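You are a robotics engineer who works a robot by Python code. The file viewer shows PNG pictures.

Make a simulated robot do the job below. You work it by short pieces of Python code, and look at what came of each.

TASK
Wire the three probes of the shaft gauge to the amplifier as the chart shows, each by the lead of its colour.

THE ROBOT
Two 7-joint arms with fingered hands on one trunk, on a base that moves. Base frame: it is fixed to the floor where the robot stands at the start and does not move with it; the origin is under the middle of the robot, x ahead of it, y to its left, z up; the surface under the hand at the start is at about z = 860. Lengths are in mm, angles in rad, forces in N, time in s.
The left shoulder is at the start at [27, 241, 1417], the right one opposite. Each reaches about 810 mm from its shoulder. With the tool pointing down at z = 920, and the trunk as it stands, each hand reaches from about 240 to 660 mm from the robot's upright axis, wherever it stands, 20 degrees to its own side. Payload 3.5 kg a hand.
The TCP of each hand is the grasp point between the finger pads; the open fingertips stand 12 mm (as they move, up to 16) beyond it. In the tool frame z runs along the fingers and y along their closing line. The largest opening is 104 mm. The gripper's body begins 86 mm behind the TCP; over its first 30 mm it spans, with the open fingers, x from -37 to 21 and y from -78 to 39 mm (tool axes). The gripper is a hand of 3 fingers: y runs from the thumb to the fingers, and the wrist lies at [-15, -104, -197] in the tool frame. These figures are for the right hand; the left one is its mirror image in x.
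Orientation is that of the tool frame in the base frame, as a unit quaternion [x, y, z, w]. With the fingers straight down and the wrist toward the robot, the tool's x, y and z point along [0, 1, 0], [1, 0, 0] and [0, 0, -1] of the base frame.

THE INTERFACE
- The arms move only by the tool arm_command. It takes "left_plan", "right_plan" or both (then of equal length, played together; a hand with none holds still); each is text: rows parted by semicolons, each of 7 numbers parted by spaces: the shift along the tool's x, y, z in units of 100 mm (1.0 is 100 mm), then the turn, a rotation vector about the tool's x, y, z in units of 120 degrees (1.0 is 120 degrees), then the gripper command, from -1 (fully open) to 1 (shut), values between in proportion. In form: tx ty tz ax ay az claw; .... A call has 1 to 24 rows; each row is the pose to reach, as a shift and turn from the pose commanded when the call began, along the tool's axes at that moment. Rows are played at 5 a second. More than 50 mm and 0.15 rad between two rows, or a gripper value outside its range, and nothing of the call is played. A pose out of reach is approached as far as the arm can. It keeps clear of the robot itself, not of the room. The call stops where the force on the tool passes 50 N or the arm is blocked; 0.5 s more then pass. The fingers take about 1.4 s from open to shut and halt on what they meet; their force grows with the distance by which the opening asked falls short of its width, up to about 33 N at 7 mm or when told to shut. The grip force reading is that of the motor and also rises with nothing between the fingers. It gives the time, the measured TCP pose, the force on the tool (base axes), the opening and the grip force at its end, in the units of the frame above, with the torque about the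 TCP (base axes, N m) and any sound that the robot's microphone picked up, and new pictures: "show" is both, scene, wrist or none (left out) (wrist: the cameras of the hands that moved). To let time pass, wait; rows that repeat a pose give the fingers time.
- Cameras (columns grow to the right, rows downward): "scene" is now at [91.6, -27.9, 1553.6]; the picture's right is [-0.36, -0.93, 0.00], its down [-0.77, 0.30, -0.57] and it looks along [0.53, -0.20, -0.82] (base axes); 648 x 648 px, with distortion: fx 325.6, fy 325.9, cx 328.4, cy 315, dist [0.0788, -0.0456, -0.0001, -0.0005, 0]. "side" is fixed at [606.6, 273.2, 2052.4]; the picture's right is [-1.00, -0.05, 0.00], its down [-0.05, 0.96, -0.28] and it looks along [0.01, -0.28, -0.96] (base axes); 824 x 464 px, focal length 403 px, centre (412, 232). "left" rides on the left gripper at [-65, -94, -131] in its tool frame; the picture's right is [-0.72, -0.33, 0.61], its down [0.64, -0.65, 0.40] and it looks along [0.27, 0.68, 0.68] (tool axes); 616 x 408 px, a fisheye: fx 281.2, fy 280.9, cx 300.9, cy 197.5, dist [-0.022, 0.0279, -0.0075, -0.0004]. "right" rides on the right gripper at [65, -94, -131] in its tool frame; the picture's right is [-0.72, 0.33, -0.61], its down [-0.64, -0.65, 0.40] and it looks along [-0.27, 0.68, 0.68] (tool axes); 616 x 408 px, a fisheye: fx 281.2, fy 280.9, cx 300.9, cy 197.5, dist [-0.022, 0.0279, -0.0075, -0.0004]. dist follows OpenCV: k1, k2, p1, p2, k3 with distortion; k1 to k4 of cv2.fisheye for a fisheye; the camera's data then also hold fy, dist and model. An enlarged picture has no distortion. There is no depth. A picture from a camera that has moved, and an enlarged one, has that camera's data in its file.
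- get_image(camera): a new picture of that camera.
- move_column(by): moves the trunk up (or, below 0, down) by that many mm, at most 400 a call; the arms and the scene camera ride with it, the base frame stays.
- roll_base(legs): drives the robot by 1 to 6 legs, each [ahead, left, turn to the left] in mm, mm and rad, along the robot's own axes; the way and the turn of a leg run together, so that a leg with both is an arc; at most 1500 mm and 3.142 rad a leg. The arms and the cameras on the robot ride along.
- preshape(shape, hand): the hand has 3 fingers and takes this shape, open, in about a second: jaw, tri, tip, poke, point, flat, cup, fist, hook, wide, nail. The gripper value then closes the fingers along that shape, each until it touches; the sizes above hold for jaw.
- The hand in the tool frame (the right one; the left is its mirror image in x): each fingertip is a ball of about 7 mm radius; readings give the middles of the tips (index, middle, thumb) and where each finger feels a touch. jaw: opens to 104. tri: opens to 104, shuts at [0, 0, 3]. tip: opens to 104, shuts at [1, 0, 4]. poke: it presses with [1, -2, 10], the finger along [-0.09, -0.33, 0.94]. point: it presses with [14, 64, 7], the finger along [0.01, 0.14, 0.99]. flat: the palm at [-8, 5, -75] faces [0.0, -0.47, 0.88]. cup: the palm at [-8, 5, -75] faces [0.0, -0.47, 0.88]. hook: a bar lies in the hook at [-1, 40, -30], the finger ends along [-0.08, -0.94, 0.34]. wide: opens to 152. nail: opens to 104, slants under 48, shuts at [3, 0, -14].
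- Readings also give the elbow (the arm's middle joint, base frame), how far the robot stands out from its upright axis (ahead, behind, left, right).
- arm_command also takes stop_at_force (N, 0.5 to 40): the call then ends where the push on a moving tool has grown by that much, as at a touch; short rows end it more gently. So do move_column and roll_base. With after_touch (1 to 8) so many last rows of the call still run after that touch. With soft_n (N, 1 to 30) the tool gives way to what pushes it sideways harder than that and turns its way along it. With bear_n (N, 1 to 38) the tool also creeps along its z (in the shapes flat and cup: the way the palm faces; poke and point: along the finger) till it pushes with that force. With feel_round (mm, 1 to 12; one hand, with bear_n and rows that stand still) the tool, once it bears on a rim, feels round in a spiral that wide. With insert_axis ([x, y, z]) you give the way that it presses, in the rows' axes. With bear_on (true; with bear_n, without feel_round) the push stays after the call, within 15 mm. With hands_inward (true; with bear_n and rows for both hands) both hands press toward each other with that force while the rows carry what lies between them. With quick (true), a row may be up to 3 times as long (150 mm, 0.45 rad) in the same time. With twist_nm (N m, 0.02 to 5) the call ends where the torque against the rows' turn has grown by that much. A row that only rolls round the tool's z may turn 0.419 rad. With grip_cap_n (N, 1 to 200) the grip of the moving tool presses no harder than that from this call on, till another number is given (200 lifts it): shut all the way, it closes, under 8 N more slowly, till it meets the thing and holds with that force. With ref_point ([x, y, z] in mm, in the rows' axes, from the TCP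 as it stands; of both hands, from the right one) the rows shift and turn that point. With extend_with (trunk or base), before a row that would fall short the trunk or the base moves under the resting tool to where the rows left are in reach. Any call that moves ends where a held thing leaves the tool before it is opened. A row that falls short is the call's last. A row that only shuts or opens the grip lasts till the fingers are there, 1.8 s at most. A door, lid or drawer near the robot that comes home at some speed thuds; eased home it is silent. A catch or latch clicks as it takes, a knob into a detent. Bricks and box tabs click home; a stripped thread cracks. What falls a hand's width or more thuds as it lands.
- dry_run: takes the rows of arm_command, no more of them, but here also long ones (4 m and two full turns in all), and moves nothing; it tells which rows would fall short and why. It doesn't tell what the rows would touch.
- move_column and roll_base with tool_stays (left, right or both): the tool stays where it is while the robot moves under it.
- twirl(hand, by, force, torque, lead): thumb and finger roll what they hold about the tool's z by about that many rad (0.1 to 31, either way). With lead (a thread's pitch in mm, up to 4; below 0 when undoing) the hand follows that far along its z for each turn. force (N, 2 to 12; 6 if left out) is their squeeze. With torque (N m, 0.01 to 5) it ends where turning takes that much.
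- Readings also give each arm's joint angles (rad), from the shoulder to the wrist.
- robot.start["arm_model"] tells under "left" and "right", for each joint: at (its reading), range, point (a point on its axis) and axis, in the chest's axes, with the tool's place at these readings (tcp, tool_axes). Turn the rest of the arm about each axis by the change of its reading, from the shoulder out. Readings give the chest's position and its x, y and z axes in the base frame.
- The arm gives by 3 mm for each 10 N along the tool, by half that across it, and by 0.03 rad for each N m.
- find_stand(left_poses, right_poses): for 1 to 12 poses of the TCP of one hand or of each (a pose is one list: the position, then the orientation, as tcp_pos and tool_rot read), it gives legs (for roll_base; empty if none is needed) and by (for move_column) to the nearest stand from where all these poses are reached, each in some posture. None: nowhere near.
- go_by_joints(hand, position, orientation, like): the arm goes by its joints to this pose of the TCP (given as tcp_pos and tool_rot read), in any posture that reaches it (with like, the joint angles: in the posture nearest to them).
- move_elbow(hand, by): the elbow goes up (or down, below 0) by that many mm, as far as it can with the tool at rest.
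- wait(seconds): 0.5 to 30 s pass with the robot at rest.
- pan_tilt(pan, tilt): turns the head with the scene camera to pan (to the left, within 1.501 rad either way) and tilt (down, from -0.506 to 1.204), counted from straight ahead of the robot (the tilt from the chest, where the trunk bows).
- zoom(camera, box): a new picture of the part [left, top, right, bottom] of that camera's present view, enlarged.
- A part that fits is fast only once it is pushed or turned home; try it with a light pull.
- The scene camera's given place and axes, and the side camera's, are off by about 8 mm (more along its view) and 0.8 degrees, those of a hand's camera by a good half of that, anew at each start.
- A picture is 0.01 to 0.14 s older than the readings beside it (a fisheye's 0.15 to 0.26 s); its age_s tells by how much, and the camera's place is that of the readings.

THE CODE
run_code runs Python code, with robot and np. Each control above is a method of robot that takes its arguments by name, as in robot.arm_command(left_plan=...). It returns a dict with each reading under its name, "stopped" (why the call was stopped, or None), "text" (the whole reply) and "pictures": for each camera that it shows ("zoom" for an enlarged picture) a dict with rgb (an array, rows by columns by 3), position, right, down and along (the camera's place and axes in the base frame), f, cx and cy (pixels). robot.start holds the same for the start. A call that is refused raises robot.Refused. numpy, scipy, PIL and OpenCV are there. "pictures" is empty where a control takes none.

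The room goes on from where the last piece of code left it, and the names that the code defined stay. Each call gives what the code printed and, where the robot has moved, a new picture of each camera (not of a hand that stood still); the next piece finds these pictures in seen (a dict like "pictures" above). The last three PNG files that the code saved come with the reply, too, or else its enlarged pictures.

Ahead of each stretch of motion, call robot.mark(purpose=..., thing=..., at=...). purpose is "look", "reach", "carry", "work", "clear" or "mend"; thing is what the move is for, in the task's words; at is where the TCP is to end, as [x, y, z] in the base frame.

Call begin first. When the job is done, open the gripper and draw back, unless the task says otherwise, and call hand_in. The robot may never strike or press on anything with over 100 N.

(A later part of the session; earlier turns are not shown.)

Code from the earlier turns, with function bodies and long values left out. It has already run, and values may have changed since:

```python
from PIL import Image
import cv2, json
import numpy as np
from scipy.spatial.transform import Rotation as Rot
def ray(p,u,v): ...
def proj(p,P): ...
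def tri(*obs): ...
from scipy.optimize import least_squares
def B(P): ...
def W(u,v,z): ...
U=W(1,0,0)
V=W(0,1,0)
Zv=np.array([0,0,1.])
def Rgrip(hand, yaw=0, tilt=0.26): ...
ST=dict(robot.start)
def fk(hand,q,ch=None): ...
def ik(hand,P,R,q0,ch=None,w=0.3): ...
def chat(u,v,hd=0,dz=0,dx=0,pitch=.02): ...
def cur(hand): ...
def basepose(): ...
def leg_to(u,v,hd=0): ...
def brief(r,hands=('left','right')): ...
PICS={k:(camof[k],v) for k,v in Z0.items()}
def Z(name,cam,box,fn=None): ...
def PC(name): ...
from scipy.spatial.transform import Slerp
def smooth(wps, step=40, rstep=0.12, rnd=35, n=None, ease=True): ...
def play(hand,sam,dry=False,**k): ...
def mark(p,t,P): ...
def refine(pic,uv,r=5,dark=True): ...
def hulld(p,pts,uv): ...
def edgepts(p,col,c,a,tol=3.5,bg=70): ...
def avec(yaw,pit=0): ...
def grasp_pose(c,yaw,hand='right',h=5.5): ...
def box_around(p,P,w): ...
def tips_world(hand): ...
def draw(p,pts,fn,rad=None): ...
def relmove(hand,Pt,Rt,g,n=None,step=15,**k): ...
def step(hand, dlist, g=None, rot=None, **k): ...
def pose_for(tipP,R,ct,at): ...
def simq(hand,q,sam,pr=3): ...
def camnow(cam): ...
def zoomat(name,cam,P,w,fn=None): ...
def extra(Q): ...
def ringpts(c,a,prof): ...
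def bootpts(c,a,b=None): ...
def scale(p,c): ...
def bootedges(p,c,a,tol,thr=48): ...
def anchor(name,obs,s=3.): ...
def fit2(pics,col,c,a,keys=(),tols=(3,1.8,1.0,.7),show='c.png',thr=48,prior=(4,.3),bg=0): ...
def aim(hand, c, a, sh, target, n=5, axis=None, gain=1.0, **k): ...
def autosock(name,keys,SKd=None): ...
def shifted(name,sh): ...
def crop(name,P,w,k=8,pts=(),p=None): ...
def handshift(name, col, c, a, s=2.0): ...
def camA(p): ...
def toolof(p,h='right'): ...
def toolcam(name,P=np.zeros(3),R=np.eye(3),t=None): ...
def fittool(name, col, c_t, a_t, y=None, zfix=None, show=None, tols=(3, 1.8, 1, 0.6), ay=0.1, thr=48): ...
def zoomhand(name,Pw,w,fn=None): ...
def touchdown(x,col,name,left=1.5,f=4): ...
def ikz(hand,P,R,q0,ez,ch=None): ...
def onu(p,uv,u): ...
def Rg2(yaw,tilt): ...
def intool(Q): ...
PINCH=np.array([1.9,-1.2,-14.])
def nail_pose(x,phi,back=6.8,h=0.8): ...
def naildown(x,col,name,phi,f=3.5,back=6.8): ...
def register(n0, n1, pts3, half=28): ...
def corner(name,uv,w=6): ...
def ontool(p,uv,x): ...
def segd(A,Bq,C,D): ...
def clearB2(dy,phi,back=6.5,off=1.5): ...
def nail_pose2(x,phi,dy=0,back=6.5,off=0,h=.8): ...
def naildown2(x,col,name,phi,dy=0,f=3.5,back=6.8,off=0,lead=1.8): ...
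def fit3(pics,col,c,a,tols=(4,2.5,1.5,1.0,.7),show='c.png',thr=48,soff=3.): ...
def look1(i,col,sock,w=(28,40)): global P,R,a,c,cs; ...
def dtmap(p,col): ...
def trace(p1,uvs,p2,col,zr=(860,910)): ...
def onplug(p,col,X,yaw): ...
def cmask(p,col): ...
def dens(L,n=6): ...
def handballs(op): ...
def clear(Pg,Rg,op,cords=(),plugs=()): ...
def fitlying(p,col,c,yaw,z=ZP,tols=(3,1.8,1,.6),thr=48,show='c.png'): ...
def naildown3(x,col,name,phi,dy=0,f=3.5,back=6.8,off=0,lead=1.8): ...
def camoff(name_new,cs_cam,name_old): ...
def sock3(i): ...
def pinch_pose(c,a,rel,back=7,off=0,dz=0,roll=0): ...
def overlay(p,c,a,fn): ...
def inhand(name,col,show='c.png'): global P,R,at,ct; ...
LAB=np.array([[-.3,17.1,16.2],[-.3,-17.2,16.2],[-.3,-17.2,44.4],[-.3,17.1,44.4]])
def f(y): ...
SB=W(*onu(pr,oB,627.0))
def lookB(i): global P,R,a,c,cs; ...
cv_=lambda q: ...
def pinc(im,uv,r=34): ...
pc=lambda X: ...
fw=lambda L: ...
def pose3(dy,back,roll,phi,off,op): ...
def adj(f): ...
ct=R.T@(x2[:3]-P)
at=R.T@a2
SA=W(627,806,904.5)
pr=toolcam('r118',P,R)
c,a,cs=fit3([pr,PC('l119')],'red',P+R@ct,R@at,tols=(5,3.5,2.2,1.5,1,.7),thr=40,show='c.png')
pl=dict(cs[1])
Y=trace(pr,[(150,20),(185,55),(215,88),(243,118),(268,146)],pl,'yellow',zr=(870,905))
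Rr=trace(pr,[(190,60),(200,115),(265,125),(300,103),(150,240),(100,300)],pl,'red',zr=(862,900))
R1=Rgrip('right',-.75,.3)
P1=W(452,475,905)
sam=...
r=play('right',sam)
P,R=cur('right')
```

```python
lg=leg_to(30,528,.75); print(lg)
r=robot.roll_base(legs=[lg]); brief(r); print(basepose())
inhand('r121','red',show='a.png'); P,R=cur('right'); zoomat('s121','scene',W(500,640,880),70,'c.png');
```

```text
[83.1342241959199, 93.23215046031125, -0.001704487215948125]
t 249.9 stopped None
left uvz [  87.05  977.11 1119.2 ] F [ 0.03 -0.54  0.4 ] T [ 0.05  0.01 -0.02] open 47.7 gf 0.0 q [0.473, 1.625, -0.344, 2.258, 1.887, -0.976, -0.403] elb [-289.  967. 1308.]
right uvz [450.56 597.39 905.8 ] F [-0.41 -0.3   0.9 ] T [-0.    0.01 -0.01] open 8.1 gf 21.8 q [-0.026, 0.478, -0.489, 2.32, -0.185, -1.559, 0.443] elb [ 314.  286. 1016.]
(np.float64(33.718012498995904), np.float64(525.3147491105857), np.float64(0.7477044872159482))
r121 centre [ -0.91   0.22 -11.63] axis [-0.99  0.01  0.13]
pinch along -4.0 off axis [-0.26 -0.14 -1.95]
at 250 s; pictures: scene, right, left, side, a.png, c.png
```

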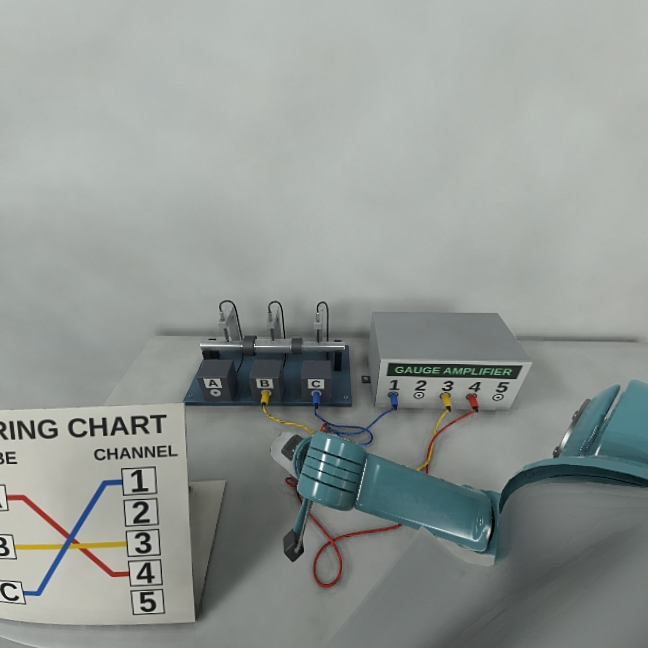

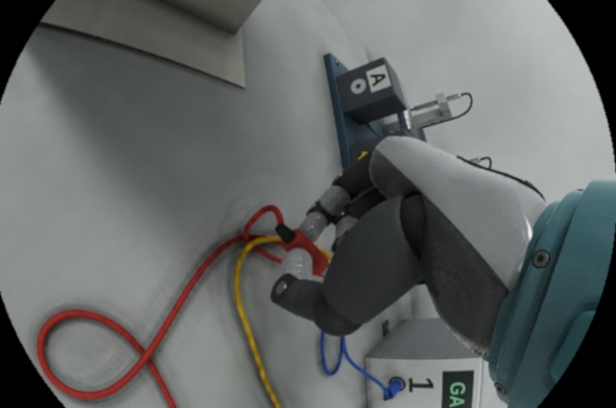

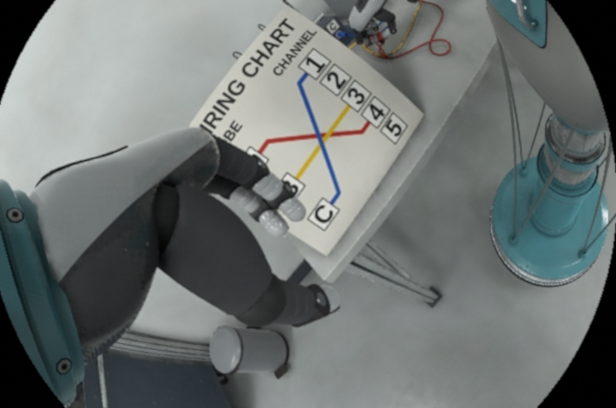

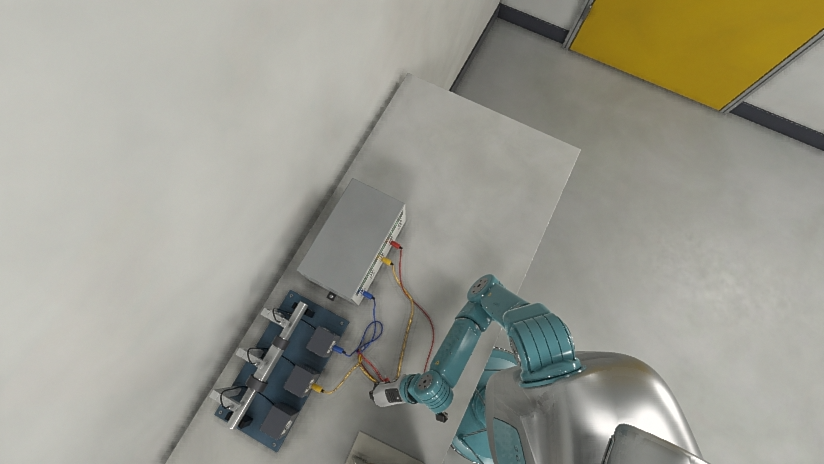

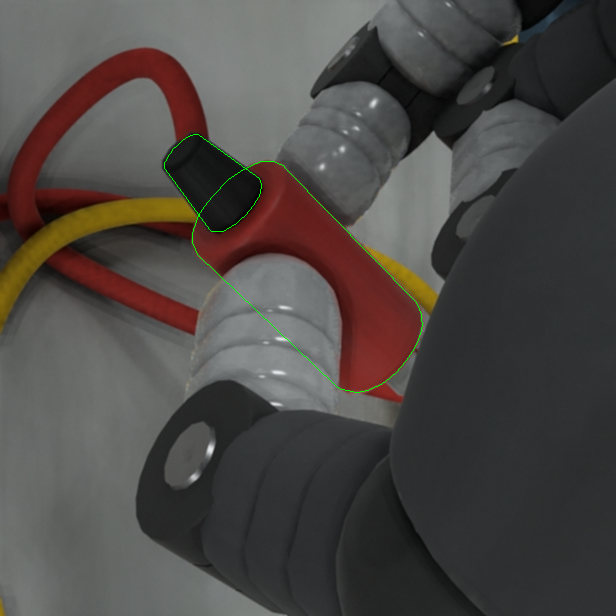

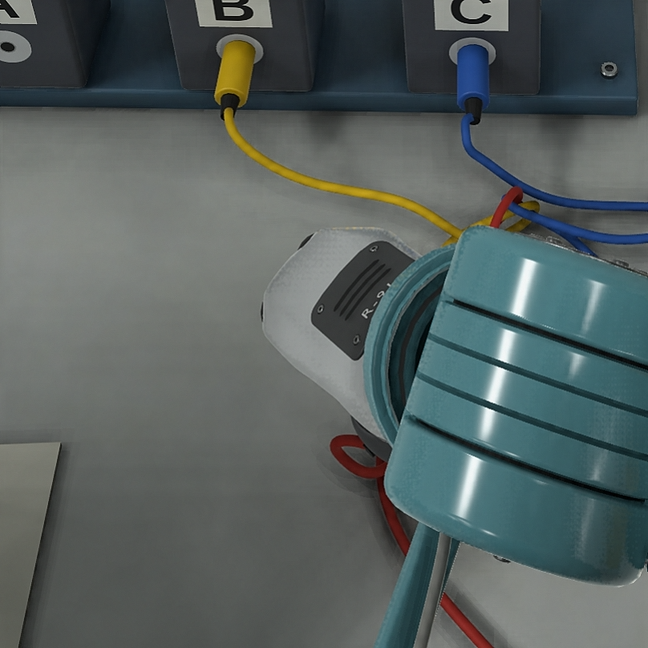

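```python
RB=Rot.from_quat([0.212,0.971,-0.026,0.11]).as_matrix(); PB=W(613.8,696.6,892.5)
print('B lean',np.arcsin(RB[:,2]@U),'x.U',RB[:,0]@U,'y.U',RB[:,1]@U)
H=handballs(7.5); X=PB+H[:,:3]@RB.T; uu=X@U+H[:,3]; print('max u',uu.max(),H[uu.argmax()], 'pinch u',(PB+RB@[4.2,-.5,-14.2])@U, 'mid tip',(PB+RB@[-9.4,-2.4,-58.6])@U+7)
for rel in (.13,.2,.28,.35,.42,.5):
    a_=np.array([-np.cos(rel),0,np.sin(rel)]); pin=np.array([2.9,0,-12.2]); f=pin+a_*18.3
    H=handballs(8.1); print(rel,((H[:,:3]-f)@a_+H[:,3]).max().round(1))
print(LAB)
P,R=cur('right'); pA=zoomhand('r121b',SA+Zv*18,30,'a.png'); zoomat('s121b','scene',SA+Zv*15,20,'b.png')
print(proj(pA,SA),[proj(pA,SA+W(*l)) for l in LAB])
```

```text
B lean 0.22647220666740087 x.U -0.9744368740388959 y.U -0.00734981868124412
max u 624.075687959923 [ -9.6  23.  -33.    8.5] pinch u 606.5225547396868 mid tip 616.8192307932475
0.13 -0.1
0.2 -1.7
0.28 -3.5
0.35 -5.2
0.42 -6.9
0.5 -8.8
[[ -0.3  17.1  16.2]
 [ -0.3 -17.2  16.2]
 [ -0.3 -17.2  44.4]
 [ -0.3  17.1  44.4]]
[197.14 390.77] [array([274.19, 250.47]), array([307.09, 442.85]), array([486.06, 363.37]), array([448.03, 163.24])]
at 250 s; pictures: a.png, b.png
```

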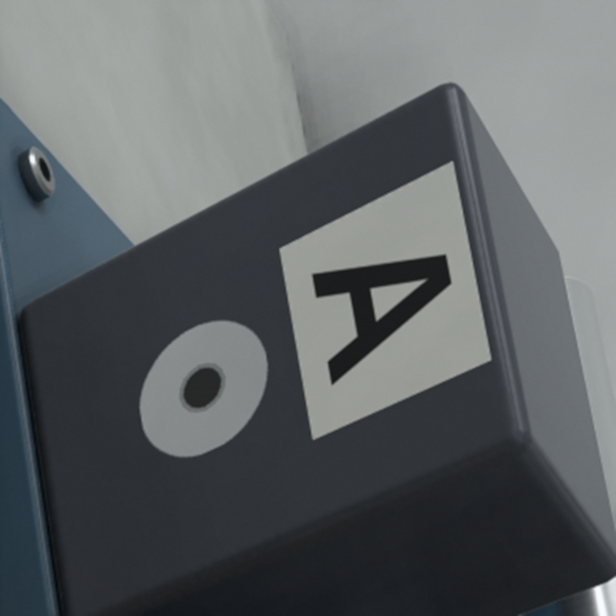

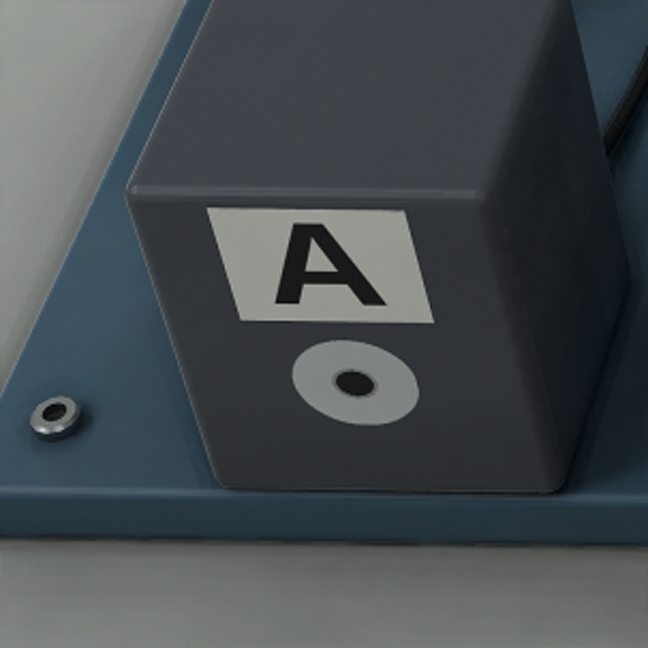

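```python
def pnpA(name,p,guess,S0,w=8):
    ks=[corner(name,corner(name,np.array(g_,float),w*2),w) if g_ is not None else None for g_ in guess[:4]]
    ks.append(refine(name,refine(name,np.array(guess[4],float),guess[5]),guess[5]) if guess[4] is not None else None)
    pts=[W(*l) for l in LAB]+[np.zeros(3)]
    f=lambda s:np.concatenate([proj(p,s+q_)-k for q_,k in zip(pts,ks) if k is not None])
    o=least_squares(f,S0); print(name,'socket',B(o.x),'res',o.fun.round(1),'on u=627',onu(p,ks[4],627) if ks[4] is not None else None); return o.x,ks
S1,ks=pnpA('r121b',pA,[(280,248),(313,439),(491,360),(454,161),(202,388),30],SA)
S2,ks2=pnpA('s121b',PC('s121b'),[(241,320),(433,322),(404,211),(206,208),(354,383),26],SA)
P,R=cur('right'); R1=Rgrip('right',-.15,.17); P1=W(522,735,900)
sam=smooth([(P,R,1),(W(462,650,906),Slerp([0,1],Rot.from_matrix([R,R1]))(.4).as_matrix(),1),(P1,R1,1)],step=20,rstep=.11,rnd=25)
print(len(sam)); simq('right',np.array(ST['right_joint angles']),sam,pr=3)
r=play('right',sam); print(r['right_fingertips'],r.get('right_touch'))
inhand('r122','red',show='a.png'); P,R=cur('right'); zoomat('s122','scene',W(520,660,880),70,'c.png');
```

```text
r121b socket [627.68 806.59 905.14] res [ 0.4 -0.8 -0.4 -0.1 -0.3  0.6  0.1  0.   0.2  0.2] on u=627 [627.   806.2  905.35]
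s121b socket [632.12 807.41 899.77] res [-0.4 -0.1  0.   0.5  0.7  0.3 -0.2  0.1 -0.1 -1. ] on u=627 [627.   804.8  905.49]
10
    [452. 605. 906.] [-0.01  0.48 -0.49  2.31 -0.15 -1.54  0.42] 0.0 [ 318.  289. 1016.]
    [468. 656. 905.] [ 0.15  0.49 -0.5   2.17  0.09 -1.42  0.26] 0.0 [ 351.  315. 1022.]
    [500. 704. 902.] [ 0.32  0.49 -0.51  1.95  0.35 -1.27  0.04] 0.0 [ 385.  346. 1034.]
    [522. 735. 900.] [ 0.45  0.47 -0.53  1.76  0.53 -1.18 -0.15] 0.0 [ 405.  372. 1046.]
t 252.4 stopped None
right uvz [522.87 737.56 898.6 ] F [-0.31 -0.04 -0.4 ] T [-0.05  0.02  0.04] open 8.0 gf 21.8 q [0.456, 0.48, -0.532, 1.758, 0.538, -1.173, -0.145] elb [ 406.  374. 1045.]
 err [ 0.87  2.56 -1.4 ] rot 0.005
  > right joints allow a turn about the tool's z of: [1.571, -2.793]
[[2.7, 11.5, -13.4], [-9.2, -2.4, -57.9], [2.8, -11.4, -14.8]] [[0.5, 6.5, -9.4], None, [0.7, -6.9, -11.3]]
r122 centre [ -0.82   0.23 -11.62] axis [-0.99  0.02  0.11]
pinch along -3.8 off axis [-0.23 -0.1  -2.07]
at 253 s; pictures: scene, right, side, a.png, c.png
```

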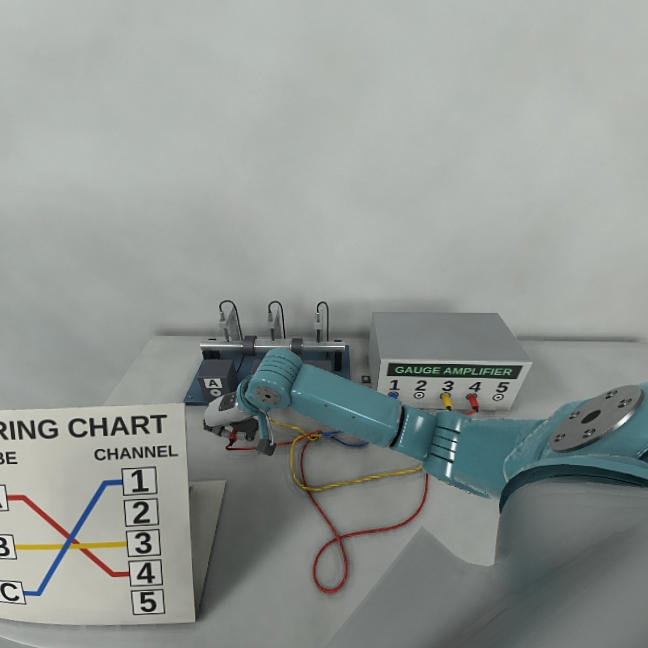

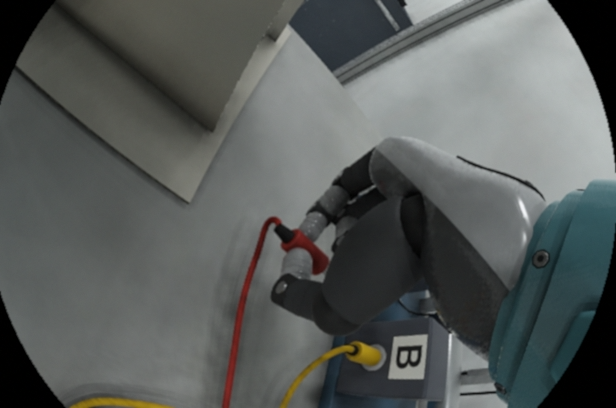

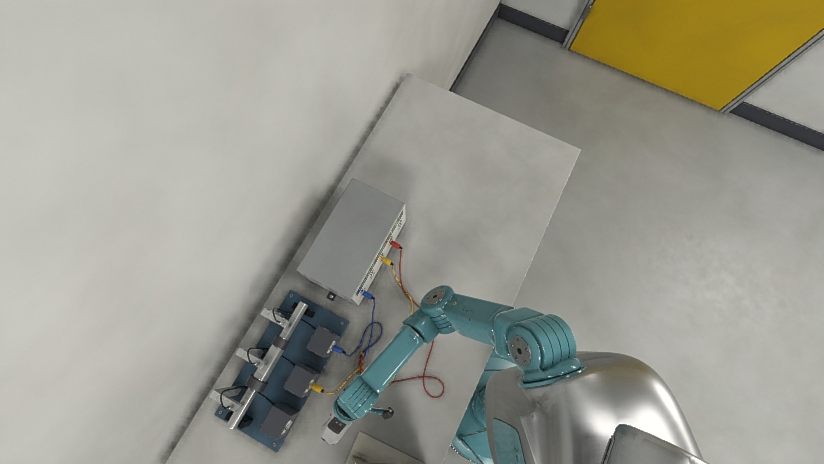

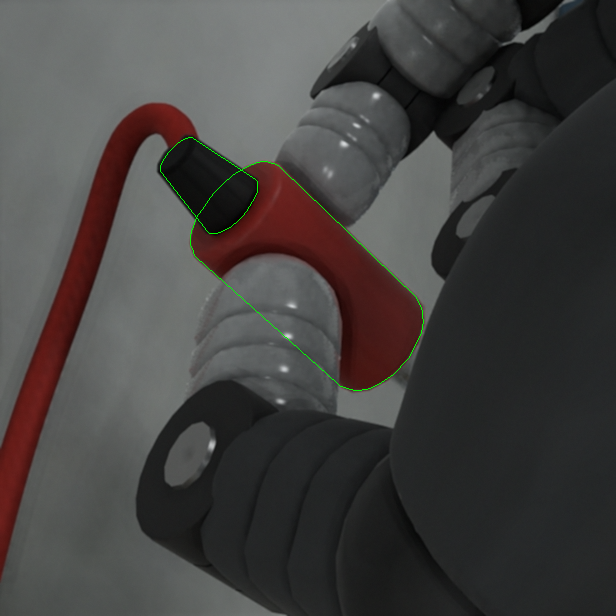

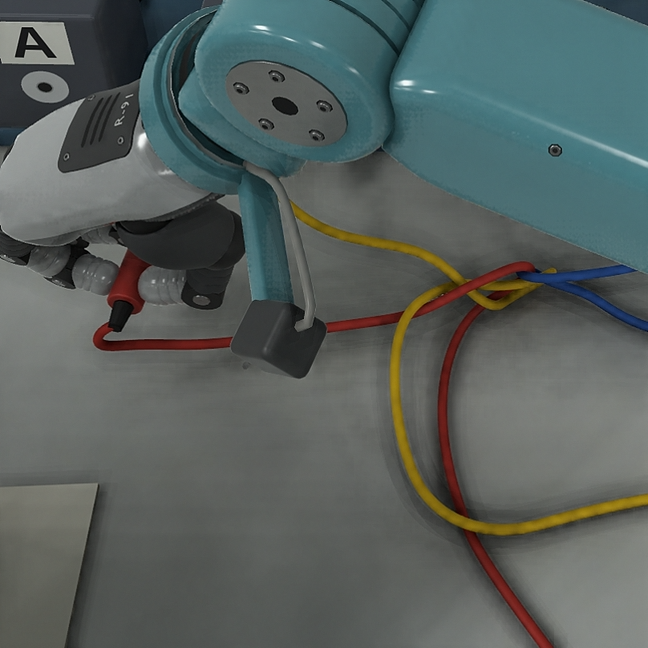

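```python
P,R=cur('right'); zoomat('s122p','scene',W(570,770,900),40); zoomat('s122b','scene',SA+Zv*10,20,'b.png')
c,a,cs=fit3([toolcam('r122',P,R),PC('s122p')],'red',P+R@ct,R@at,tols=(4,2.5,1.5,1,.7),thr=35); print('in tool',R.T@(c-P),R.T@a)
ph=camoff('s122b',cs[1],'s122p'); oh=refine('s122b',refine('s122b',proj(PC('s122b'),W(627,804.8,905.5)),26),22); print(oh,'head on 627',onu(ph,oh,627))
pB=zoomhand('r122b',SB+Zv*20,45,'a.png'); gs=[proj(pB,SB+W(*l)) for l in LAB]; print(np.round(gs))
SBn,ks=pnpA('r122b',pB,gs+[None,0],SB,w=9)
```

```text
red centre [521.52 737.73 910.49] yaw -0.131 pitch 0.056 tip [544.59 734.7  911.8 ] offsets [-2.38  1.96]
in tool [ -0.62  -0.06 -11.95] [-0.99  0.02  0.11]
(344.1, 370.5) head on 627 [627.   808.24 902.22]
[[243. 147.]
 [243. 386.]
 [434. 427.]
 [411. 159.]]
r122b socket [627.31 697.95 904.78] res [ 0.4 -0.4 -0.3 -0.5 -0.5  0.5  0.5  0.4] on u=627 None
at 253 s; pictures: b.png, c.png, a.png
```

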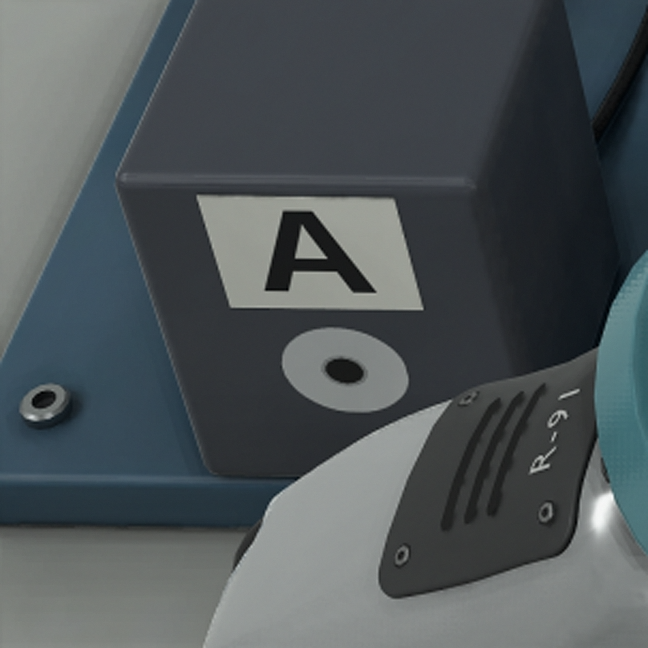

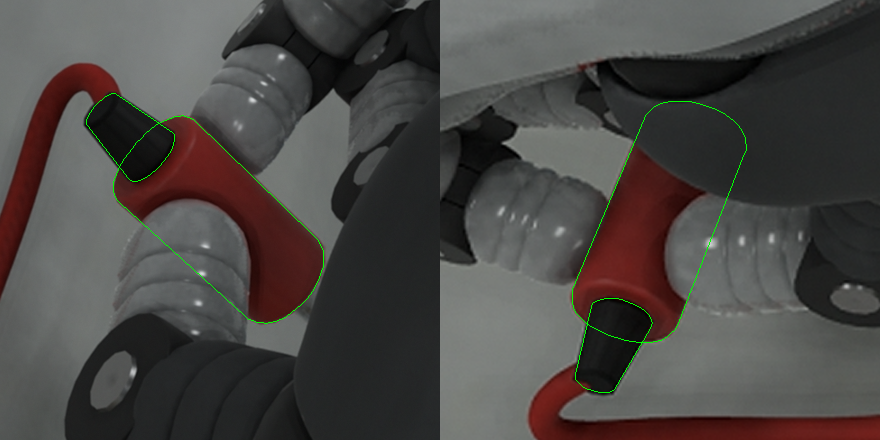

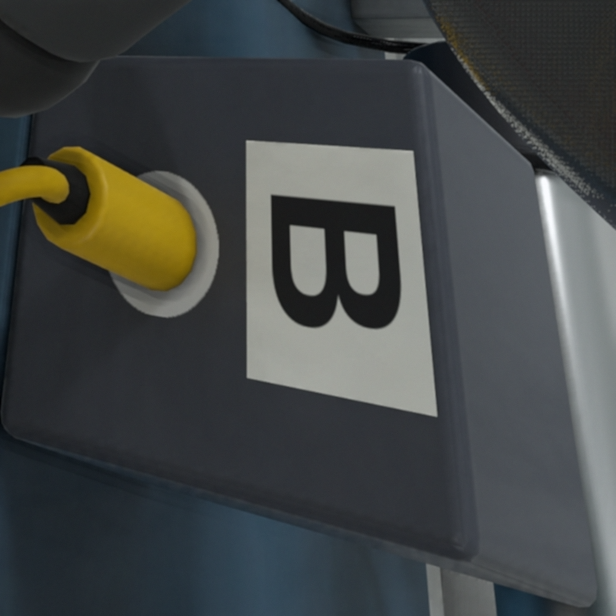

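```python
SA=W(627.3,807.4,904.7); ct,at=R.T@(c-P),R.T@a
mark('carry','red plug for probe A',pose_for(SA-U*16,Rgrip('right',0,.11),ct,at))
r=aim('right',c,a,np.zeros(3),SA-U*16,n=9,stop_at_force=3.2); print(r['right_fingertips'],r.get('right_touch'))
inhand('r123','red',show='a.png'); P,R=cur('right'); zoomat('s123','scene',W(590,800,900),36,'b.png');
```

```text
t 257.2 stopped None
right uvz [589.28 805.4  894.3 ] F [-0.39 -1.29 -0.3 ] T [0.   0.01 0.03] open 7.8 gf 22.4 q [0.785, 0.326, -0.569, 1.161, 0.806, -1.058, -0.543] elb [ 439.  459. 1087.]
 err [ 0.58 -1.97  1.55] rot 0.01
  > right joints allow a turn about the tool's z of: [2.094, -0.698]
[[2.2, 11.1, -13.2], [-9.2, -2.4, -57.9], [2.8, -11.4, -14.8]] [[0.7, 6.6, -8.6], None, [1.4, -7.0, -11.2]]
r123 centre [ -0.91   0.03 -11.91] axis [-1.    0.05  0.05]
pinch along -3.5 off axis [-0.1  -0.01 -1.9 ]
at 257 s; pictures: scene, right, side, a.png, b.png
```

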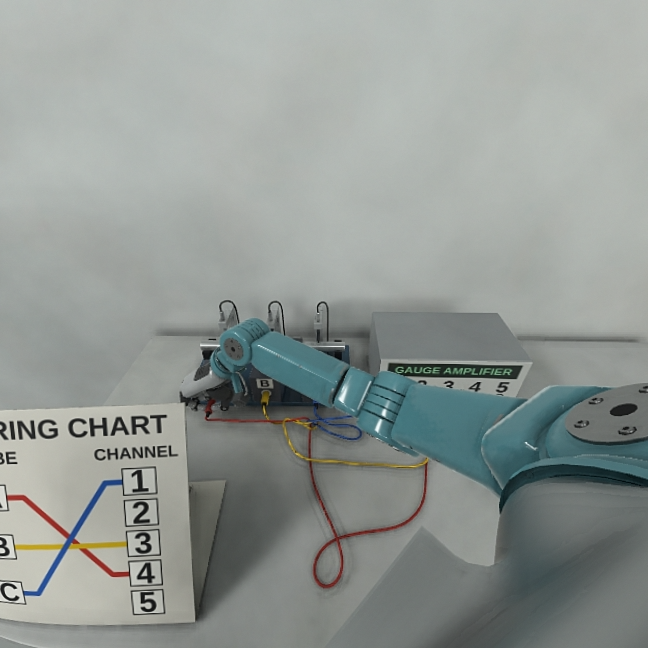

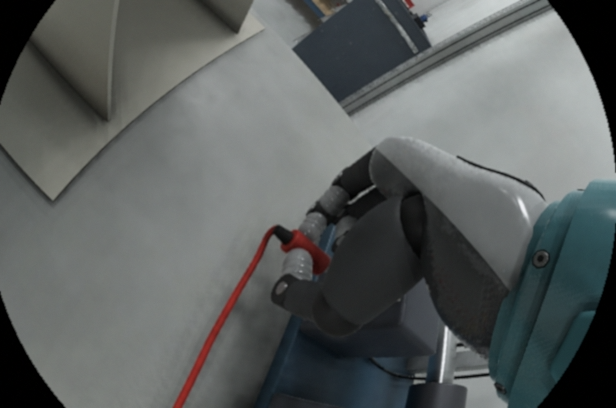

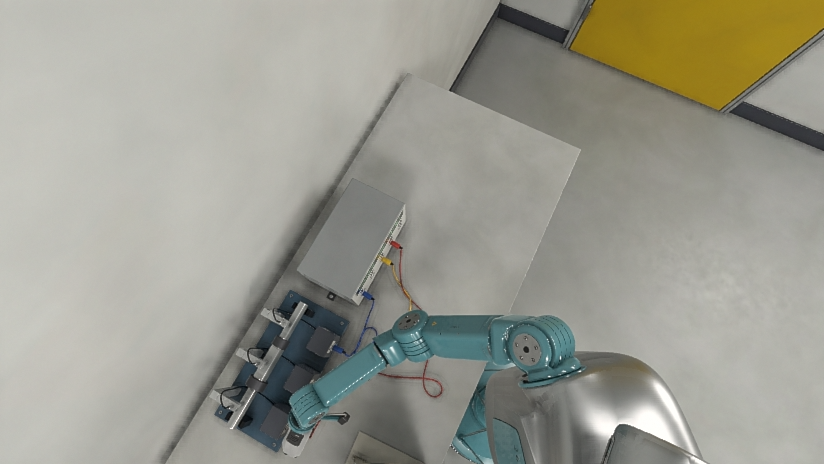

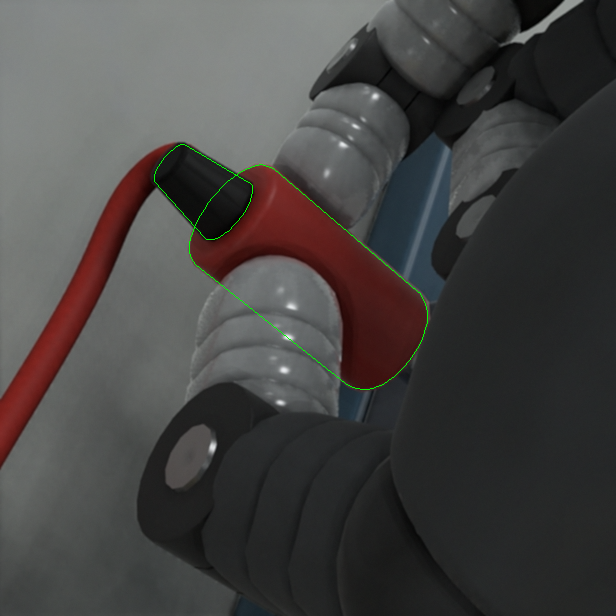

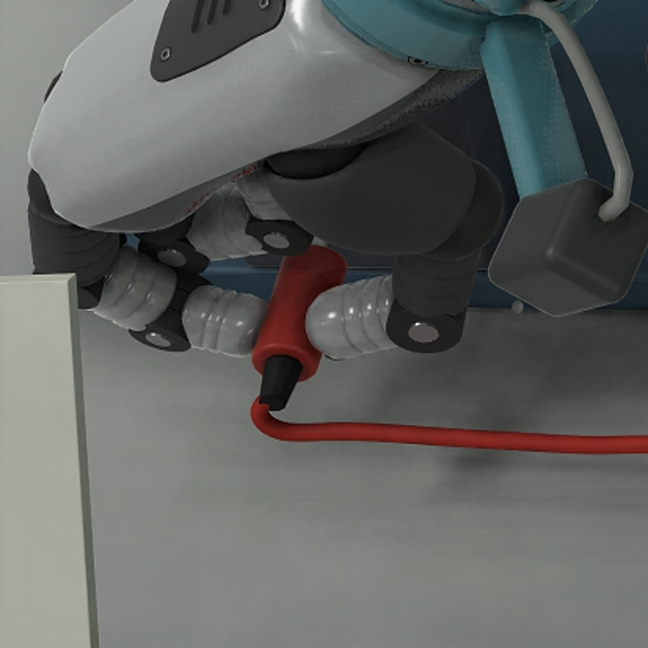

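```python
SAh=W(*onu(PC('s121b'),ks2[4],627)); Xh=onu(PC('s121b'),ks2[4],627); print(Xh)
def lookA(i,right=True):
    global P,R,c,a,cs
    P,R=cur('right'); Z('r%d'%i,'right',[245,195,365,315]); zoomat('s%d'%i,'scene',W(605,806,900),30); 
    c,a,cs=fit3([toolcam('r%d'%i,P,R),PC('s%d'%i)],'red',P+R@ct,R@at,tols=(3.5,2.2,1.5,1,.7),thr=35); print('in tool',R.T@(c-P),R.T@a,ST['right_fingertips'])
    tip=c+a*23.3; oh=proj(PC('s%d'%i),SAh); obs=[(cs[1],*oh)]; print('head: tip-socket',B(tip)-onu(cs[1],oh,627.3))
    Xc=SA+W(*LAB[2]); prr=zoomhand('r%db'%i,Xc-Zv*10,60,'a.png'); g_=proj(prr,Xc); print(g_)
    return obs,prr,g_,tip
obs,prr,g_,tip=lookA(124)
zoomat('s124b','scene',SB+Zv*20,24,'b.png'); gs=[proj(PC('s124b'),W(627,695.1,905.45)+W(*l)) for l in LAB]; print(np.round(gs))
```

```text
[627.   804.8  905.49]
red centre [588.26 804.91 906.85] yaw 0.037 pitch 0.051 tip [611.52 805.78 908.04] offsets [-1.03  0.46]
in tool [ -0.48  -0.58 -12.58] [-1.    0.05  0.07] [[2.2, 11.1, -13.2], [-9.2, -2.4, -57.9], [2.8, -11.4, -14.8]]
head: tip-socket [-15.78  -0.34   3.63]
[312.72 270.83]
[[236. 338.]
 [432. 341.]
 [418. 228.]
 [216. 225.]]
at 257 s; pictures: c.png, a.png, b.png
```

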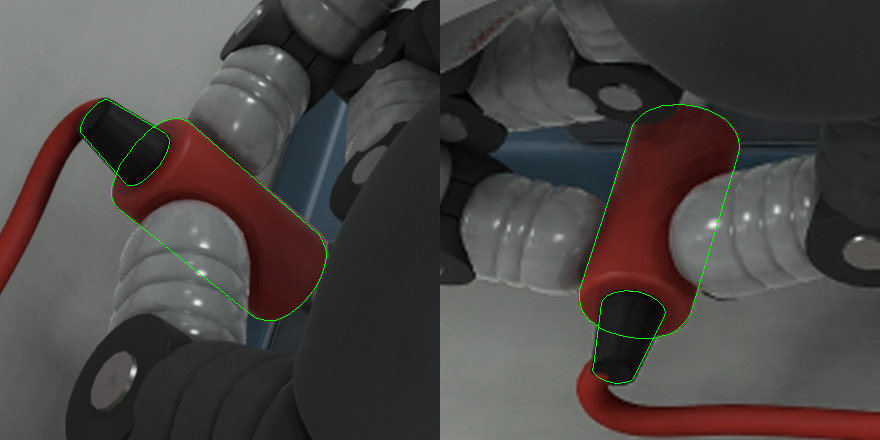

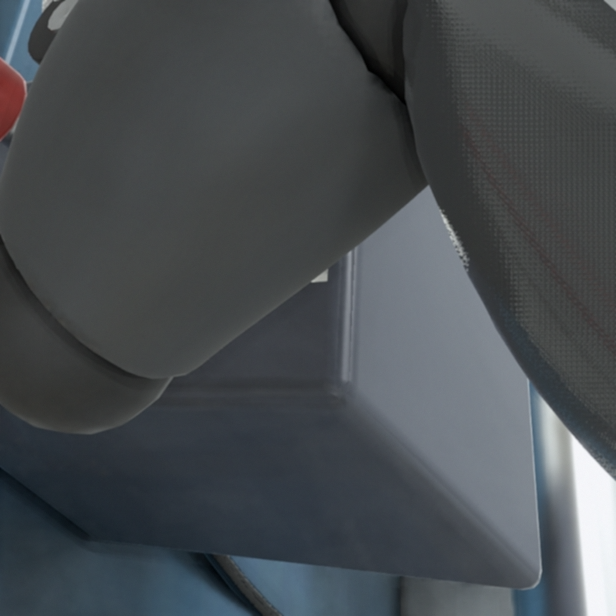

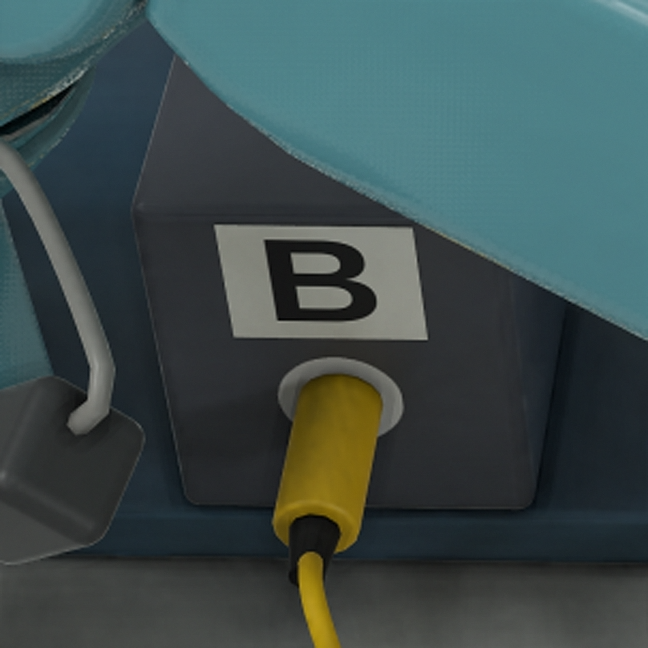

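```python
k=corner('r124b',np.array([327,281.]),6); print(k)
kb=[corner('s124b',np.array(g,float),8) for g in [(233,338),(428,340),(413,228),(215,225)]]
print([ (onu(PC('s124b'),k_,626.7)-l).round(2) for k_,l in zip(kb,LAB)])
print([ (onu(PC('s121b'),k_,626.7)-l).round(2) for k_,l in zip(ks2[:4],LAB)])
o2=(dict(prr,position=prr['position']-W(*LAB[2])),*k)
print('right on 627.3: tip-socket',B(tip)-onu(o2[0],o2[1:],627.3))
S,e=tri(obs[0],o2); print(B(S),e,'tip-socket',B(tip-S))
```

```text
[326.82 280.65]
[array([627.  , 695.43, 905.74]), array([627.  , 695.84, 905.89]), array([627.  , 695.81, 906.21]), array([627.  , 695.55, 905.5 ])]
[array([627.  , 804.52, 905.56]), array([627.  , 804.94, 905.7 ]), array([627.  , 805.07, 905.35]), array([627.  , 804.56, 905.3 ])]
right on 627.3: tip-socket [-15.78  -0.13   1.31]
[623.82 804.08 908.6 ] [0.2, 0.2] tip-socket [-12.3    1.7   -0.57]
at 257 s; pictures: none, as the robot has not moved
```

```python
mark('work','red plug into probe A',P+U*24)
r=aim('right',c,a,np.zeros(3),W(622.5,806.0,906.4),n=4,axis=avec(0,.05))
ct,at=R.T@(c-P),R.T@a
obs,prr,g_,tip=lookA(125)
k=corner('r125b',corner('r125b',g_+[12,8],16),6); print(k)
o2=(dict(prr,position=prr['position']-W(*LAB[2])),*k)
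print('right on 627.3: tip-socket',B(tip)-onu(o2[0],o2[1:],627.3))
S,e=tri(obs[0],o2); print(B(S),e,'tip-socket',B(tip-S)); zoomat('s125c','scene',W(620,806,905),14,'b.png');
```

```text
t 258.4 stopped None
right uvz [600.12 806.28 891.3 ] F [-0.16 -1.07 -0.8 ] T [-0.02 -0.01  0.02] open 7.8 gf 21.8 q [0.801, 0.318, -0.562, 1.114, 0.794, -1.038, -0.532] elb [ 438.  464. 1090.]
 err [-0.12 -0.2  -1.38] rot 0.006
  > right joints allow a turn about the tool's z of: [2.094, -0.524]
red centre [598.91 805.59 904.22] yaw -0.003 pitch 0.047 tip [622.19 805.52 905.32] offsets [-1.61  1.02]
in tool [ -0.29  -0.84 -12.96] [-1.    0.05  0.07] [[2.2, 11.1, -13.2], [-9.2, -2.4, -57.9], [2.8, -11.4, -14.8]]
head: tip-socket [-5.11 -1.34  1.83]
[343.26 266.4 ]
[355.26 274.4 ]
right on 627.3: tip-socket [-5.11 -0.69 -0.99]
[623.34 804.33 908.42] [0.5, 0.5] tip-socket [-1.16  1.19 -3.1 ]
at 258 s; pictures: scene, right, side, c.png, a.png, b.png
```

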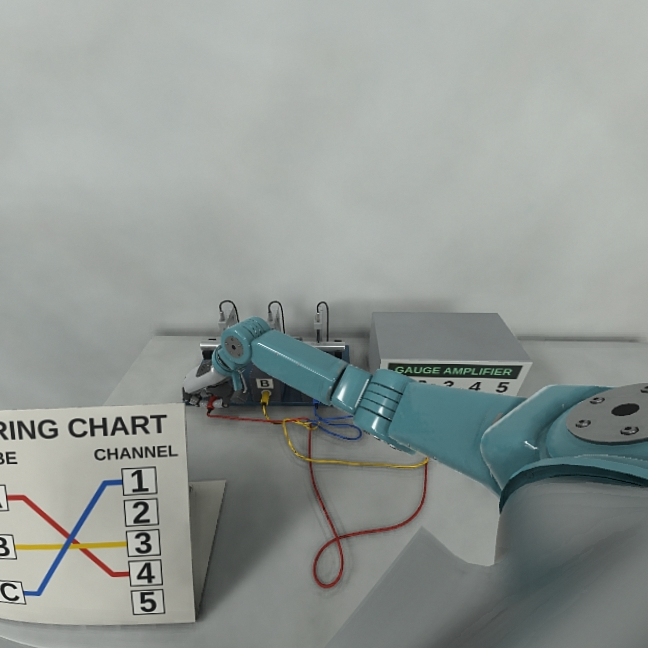

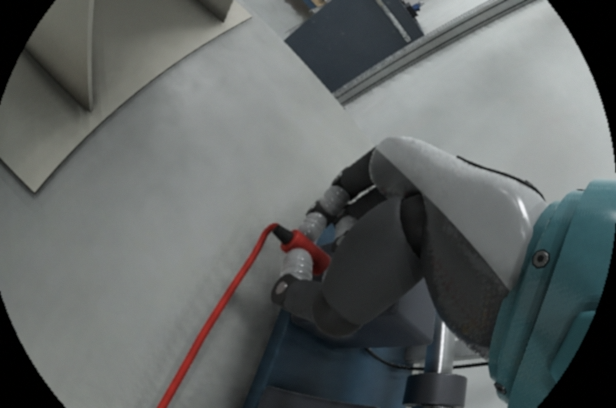

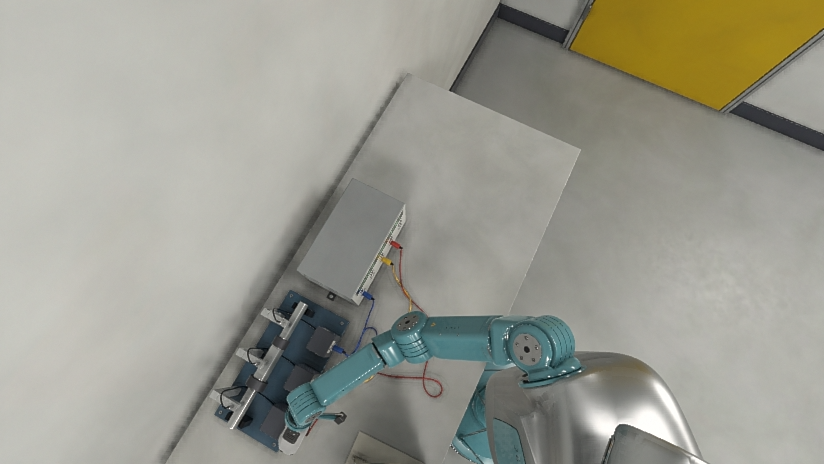

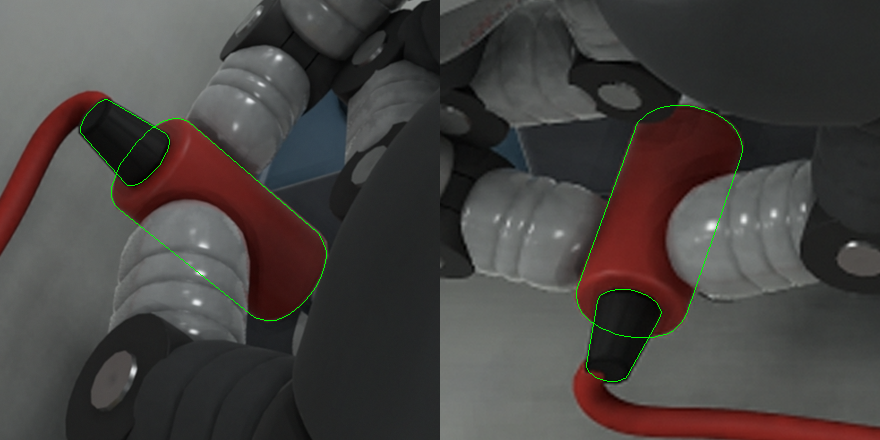

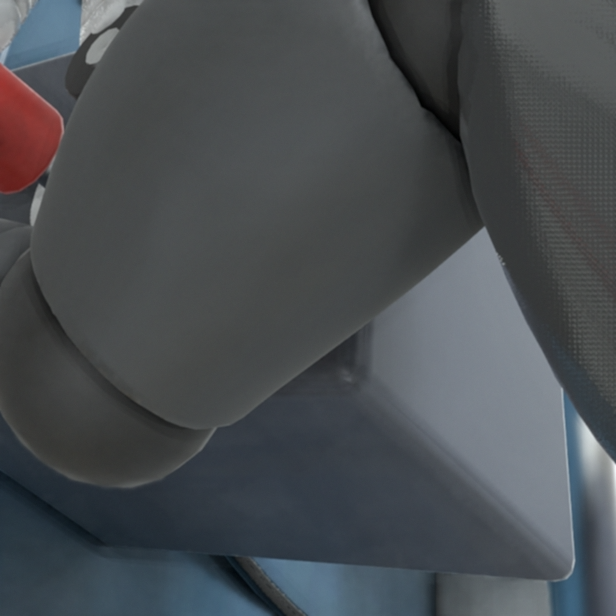

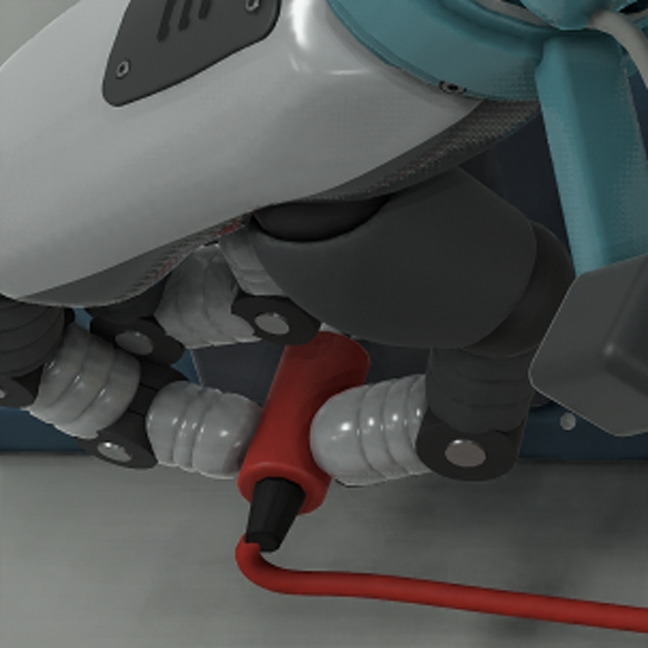

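```python
P4,R4=None,None
p5=prr
# camera of the earlier picture, rebuilt from its own data
p4=PC('r124b'); p5b=PC('r125b')
S4=W(*onu(dict(p4,position=p4['position']-W(*LAB[2])),(326.82,280.65),626.5)); print(B(S4))
def onv(p,uv,v):
    o=np.array(p['position']); d=ray(p,*uv); d=d[1] if isinstance(d,tuple) else d
    return o+d*((v-o@V)/(d@V))
im4,im5=[np.asarray(PICS[n][1]['rgb']).astype(np.uint8) for n in('r124b','r125b')]
F4=[(343,385),(537,583),(92,541)]; F5=[(347,377),(571,576),(105,544)]
tiles=[np.hstack([cv2.resize(cv2.convertScaleAbs(im[f[1]-20:f[1]+20,f[0]-20:f[0]+20],alpha=1.8),(240,240),interpolation=cv2.INTER_CUBIC) for f in F]) for im,F in((im4,F4),(im5,F5))]
Image.fromarray(np.vstack(tiles)).save('a.png')
X=[onv(p4,f,S4@V-31+d_) for f,d_ in zip(F4,(1.5,0,0))]; print([B(x_-S4).round(1) for x_ in X])
for x_,f in zip(X,F5): print(proj(p5b,x_),f)
o=least_squares(lambda s:np.r_[np.concatenate([proj(p5b,x_+s)-f for x_,f in zip(X,F5)])/2,s/1.5],np.zeros(3)); print(B(o.x),o.fun.round(1))
tipf=P+R@(np.array([-0.7,-.2,-12.2])+23.3*(R.T@a)); print('tip-socket',B(tipf-(S4+o.x)), 'cam diff',B(p5b['position']-p5['position']))
```

```text
[626.5  803.45 904.81]
[array([  1.6, -29.5,  46.2]), array([ 52.2, -31. ,  47.1]), array([ 56.4, -31. , -30.5])]
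[355.33 396.95] (347, 377)
[568.25 597.33] (571, 576)
[104.7  565.04] (105, 544)
[-1.45  1.9   0.4 ] [ 2.9 -1.7 -2.8  0.1 -0.7  2.8 -0.3  1.6  0.3]
tip-socket [-2.34  0.78 -0.61] cam diff [-0.69 -1.76  0.28]
at 258 s; pictures: a.png
```

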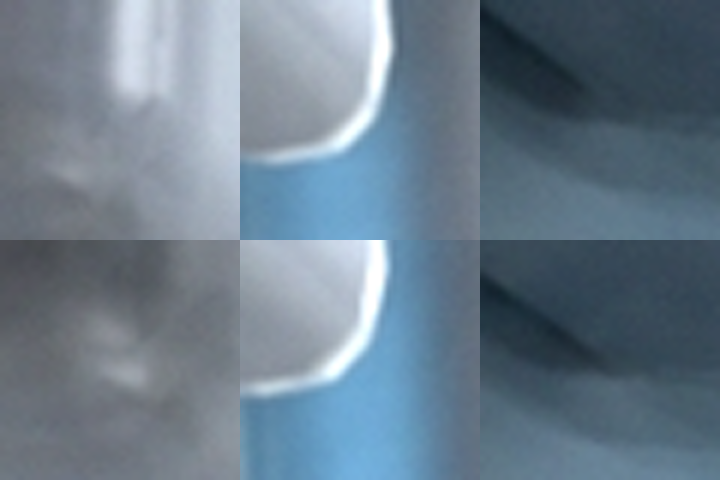

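```python
P0,R0=cur('right'); lat=V*1.5-Zv*.2
r=step('right',[lat*.7+U*.8,lat+U*1.8]+[lat+U*k for k in(3,4.2,5.4,6.6,7.8,9,10.2,11.4)],stop_at_force=3.5); print(r['right_fingertips'],r.get('right_touch'))
P,R=cur('right'); print('moved',B(P-P0))
ct=np.array([-.6,-.3,-12.3]); at=R0.T@a
obs,prr,g_,tip=lookA(126); zoomat('s126c','scene',W(620,806,905),14,'b.png');
```

```text
t 260.7 stopped stopped in row 9 (right hand): the force on the tool changed by as much as was asked; the commanded pose now lies on the row's line, as far along as the tool got
right uvz [604.79 808.57 891.2 ] F [ 0.   -1.66 -0.4 ] T [ 0.01 -0.03  0.06] open 7.5 gf 22.3 q [0.822, 0.309, -0.56, 1.066, 0.805, -1.026, -0.56] elb [ 441.  470. 1094.]
 err [-6.73  0.79  0.1 ] rot 0.002
  > right joints allow a turn about the tool's z of: [1.92, -0.524]
  > stopped in row 9 (right hand): the force on the tool changed by as much as was asked; the commanded pose now lies on the row's line, as far along as the tool got
[[2.2, 11.1, -13.2], [-9.2, -2.4, -57.9], [3.8, -13.4, -14.9]] [[1.4, 6.3, -10.1], None, [1.8, -7.7, -10.9]]
moved [ 4.67  2.29 -0.1 ]
red centre [603.33 807.66 903.96] yaw -0.042 pitch 0.079 tip [626.54 806.68 905.81] offsets [-2.53  2.24]
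in tool [ -0.06  -1.08 -12.83] [-1.    0.01  0.04] [[2.2, 11.1, -13.2], [-9.2, -2.4, -57.9], [3.8, -13.4, -14.9]]
head: tip-socket [-0.76 -1.5   4.06]
[348.63 276.67]
at 261 s; pictures: scene, right, side, c.png, a.png, b.png
```

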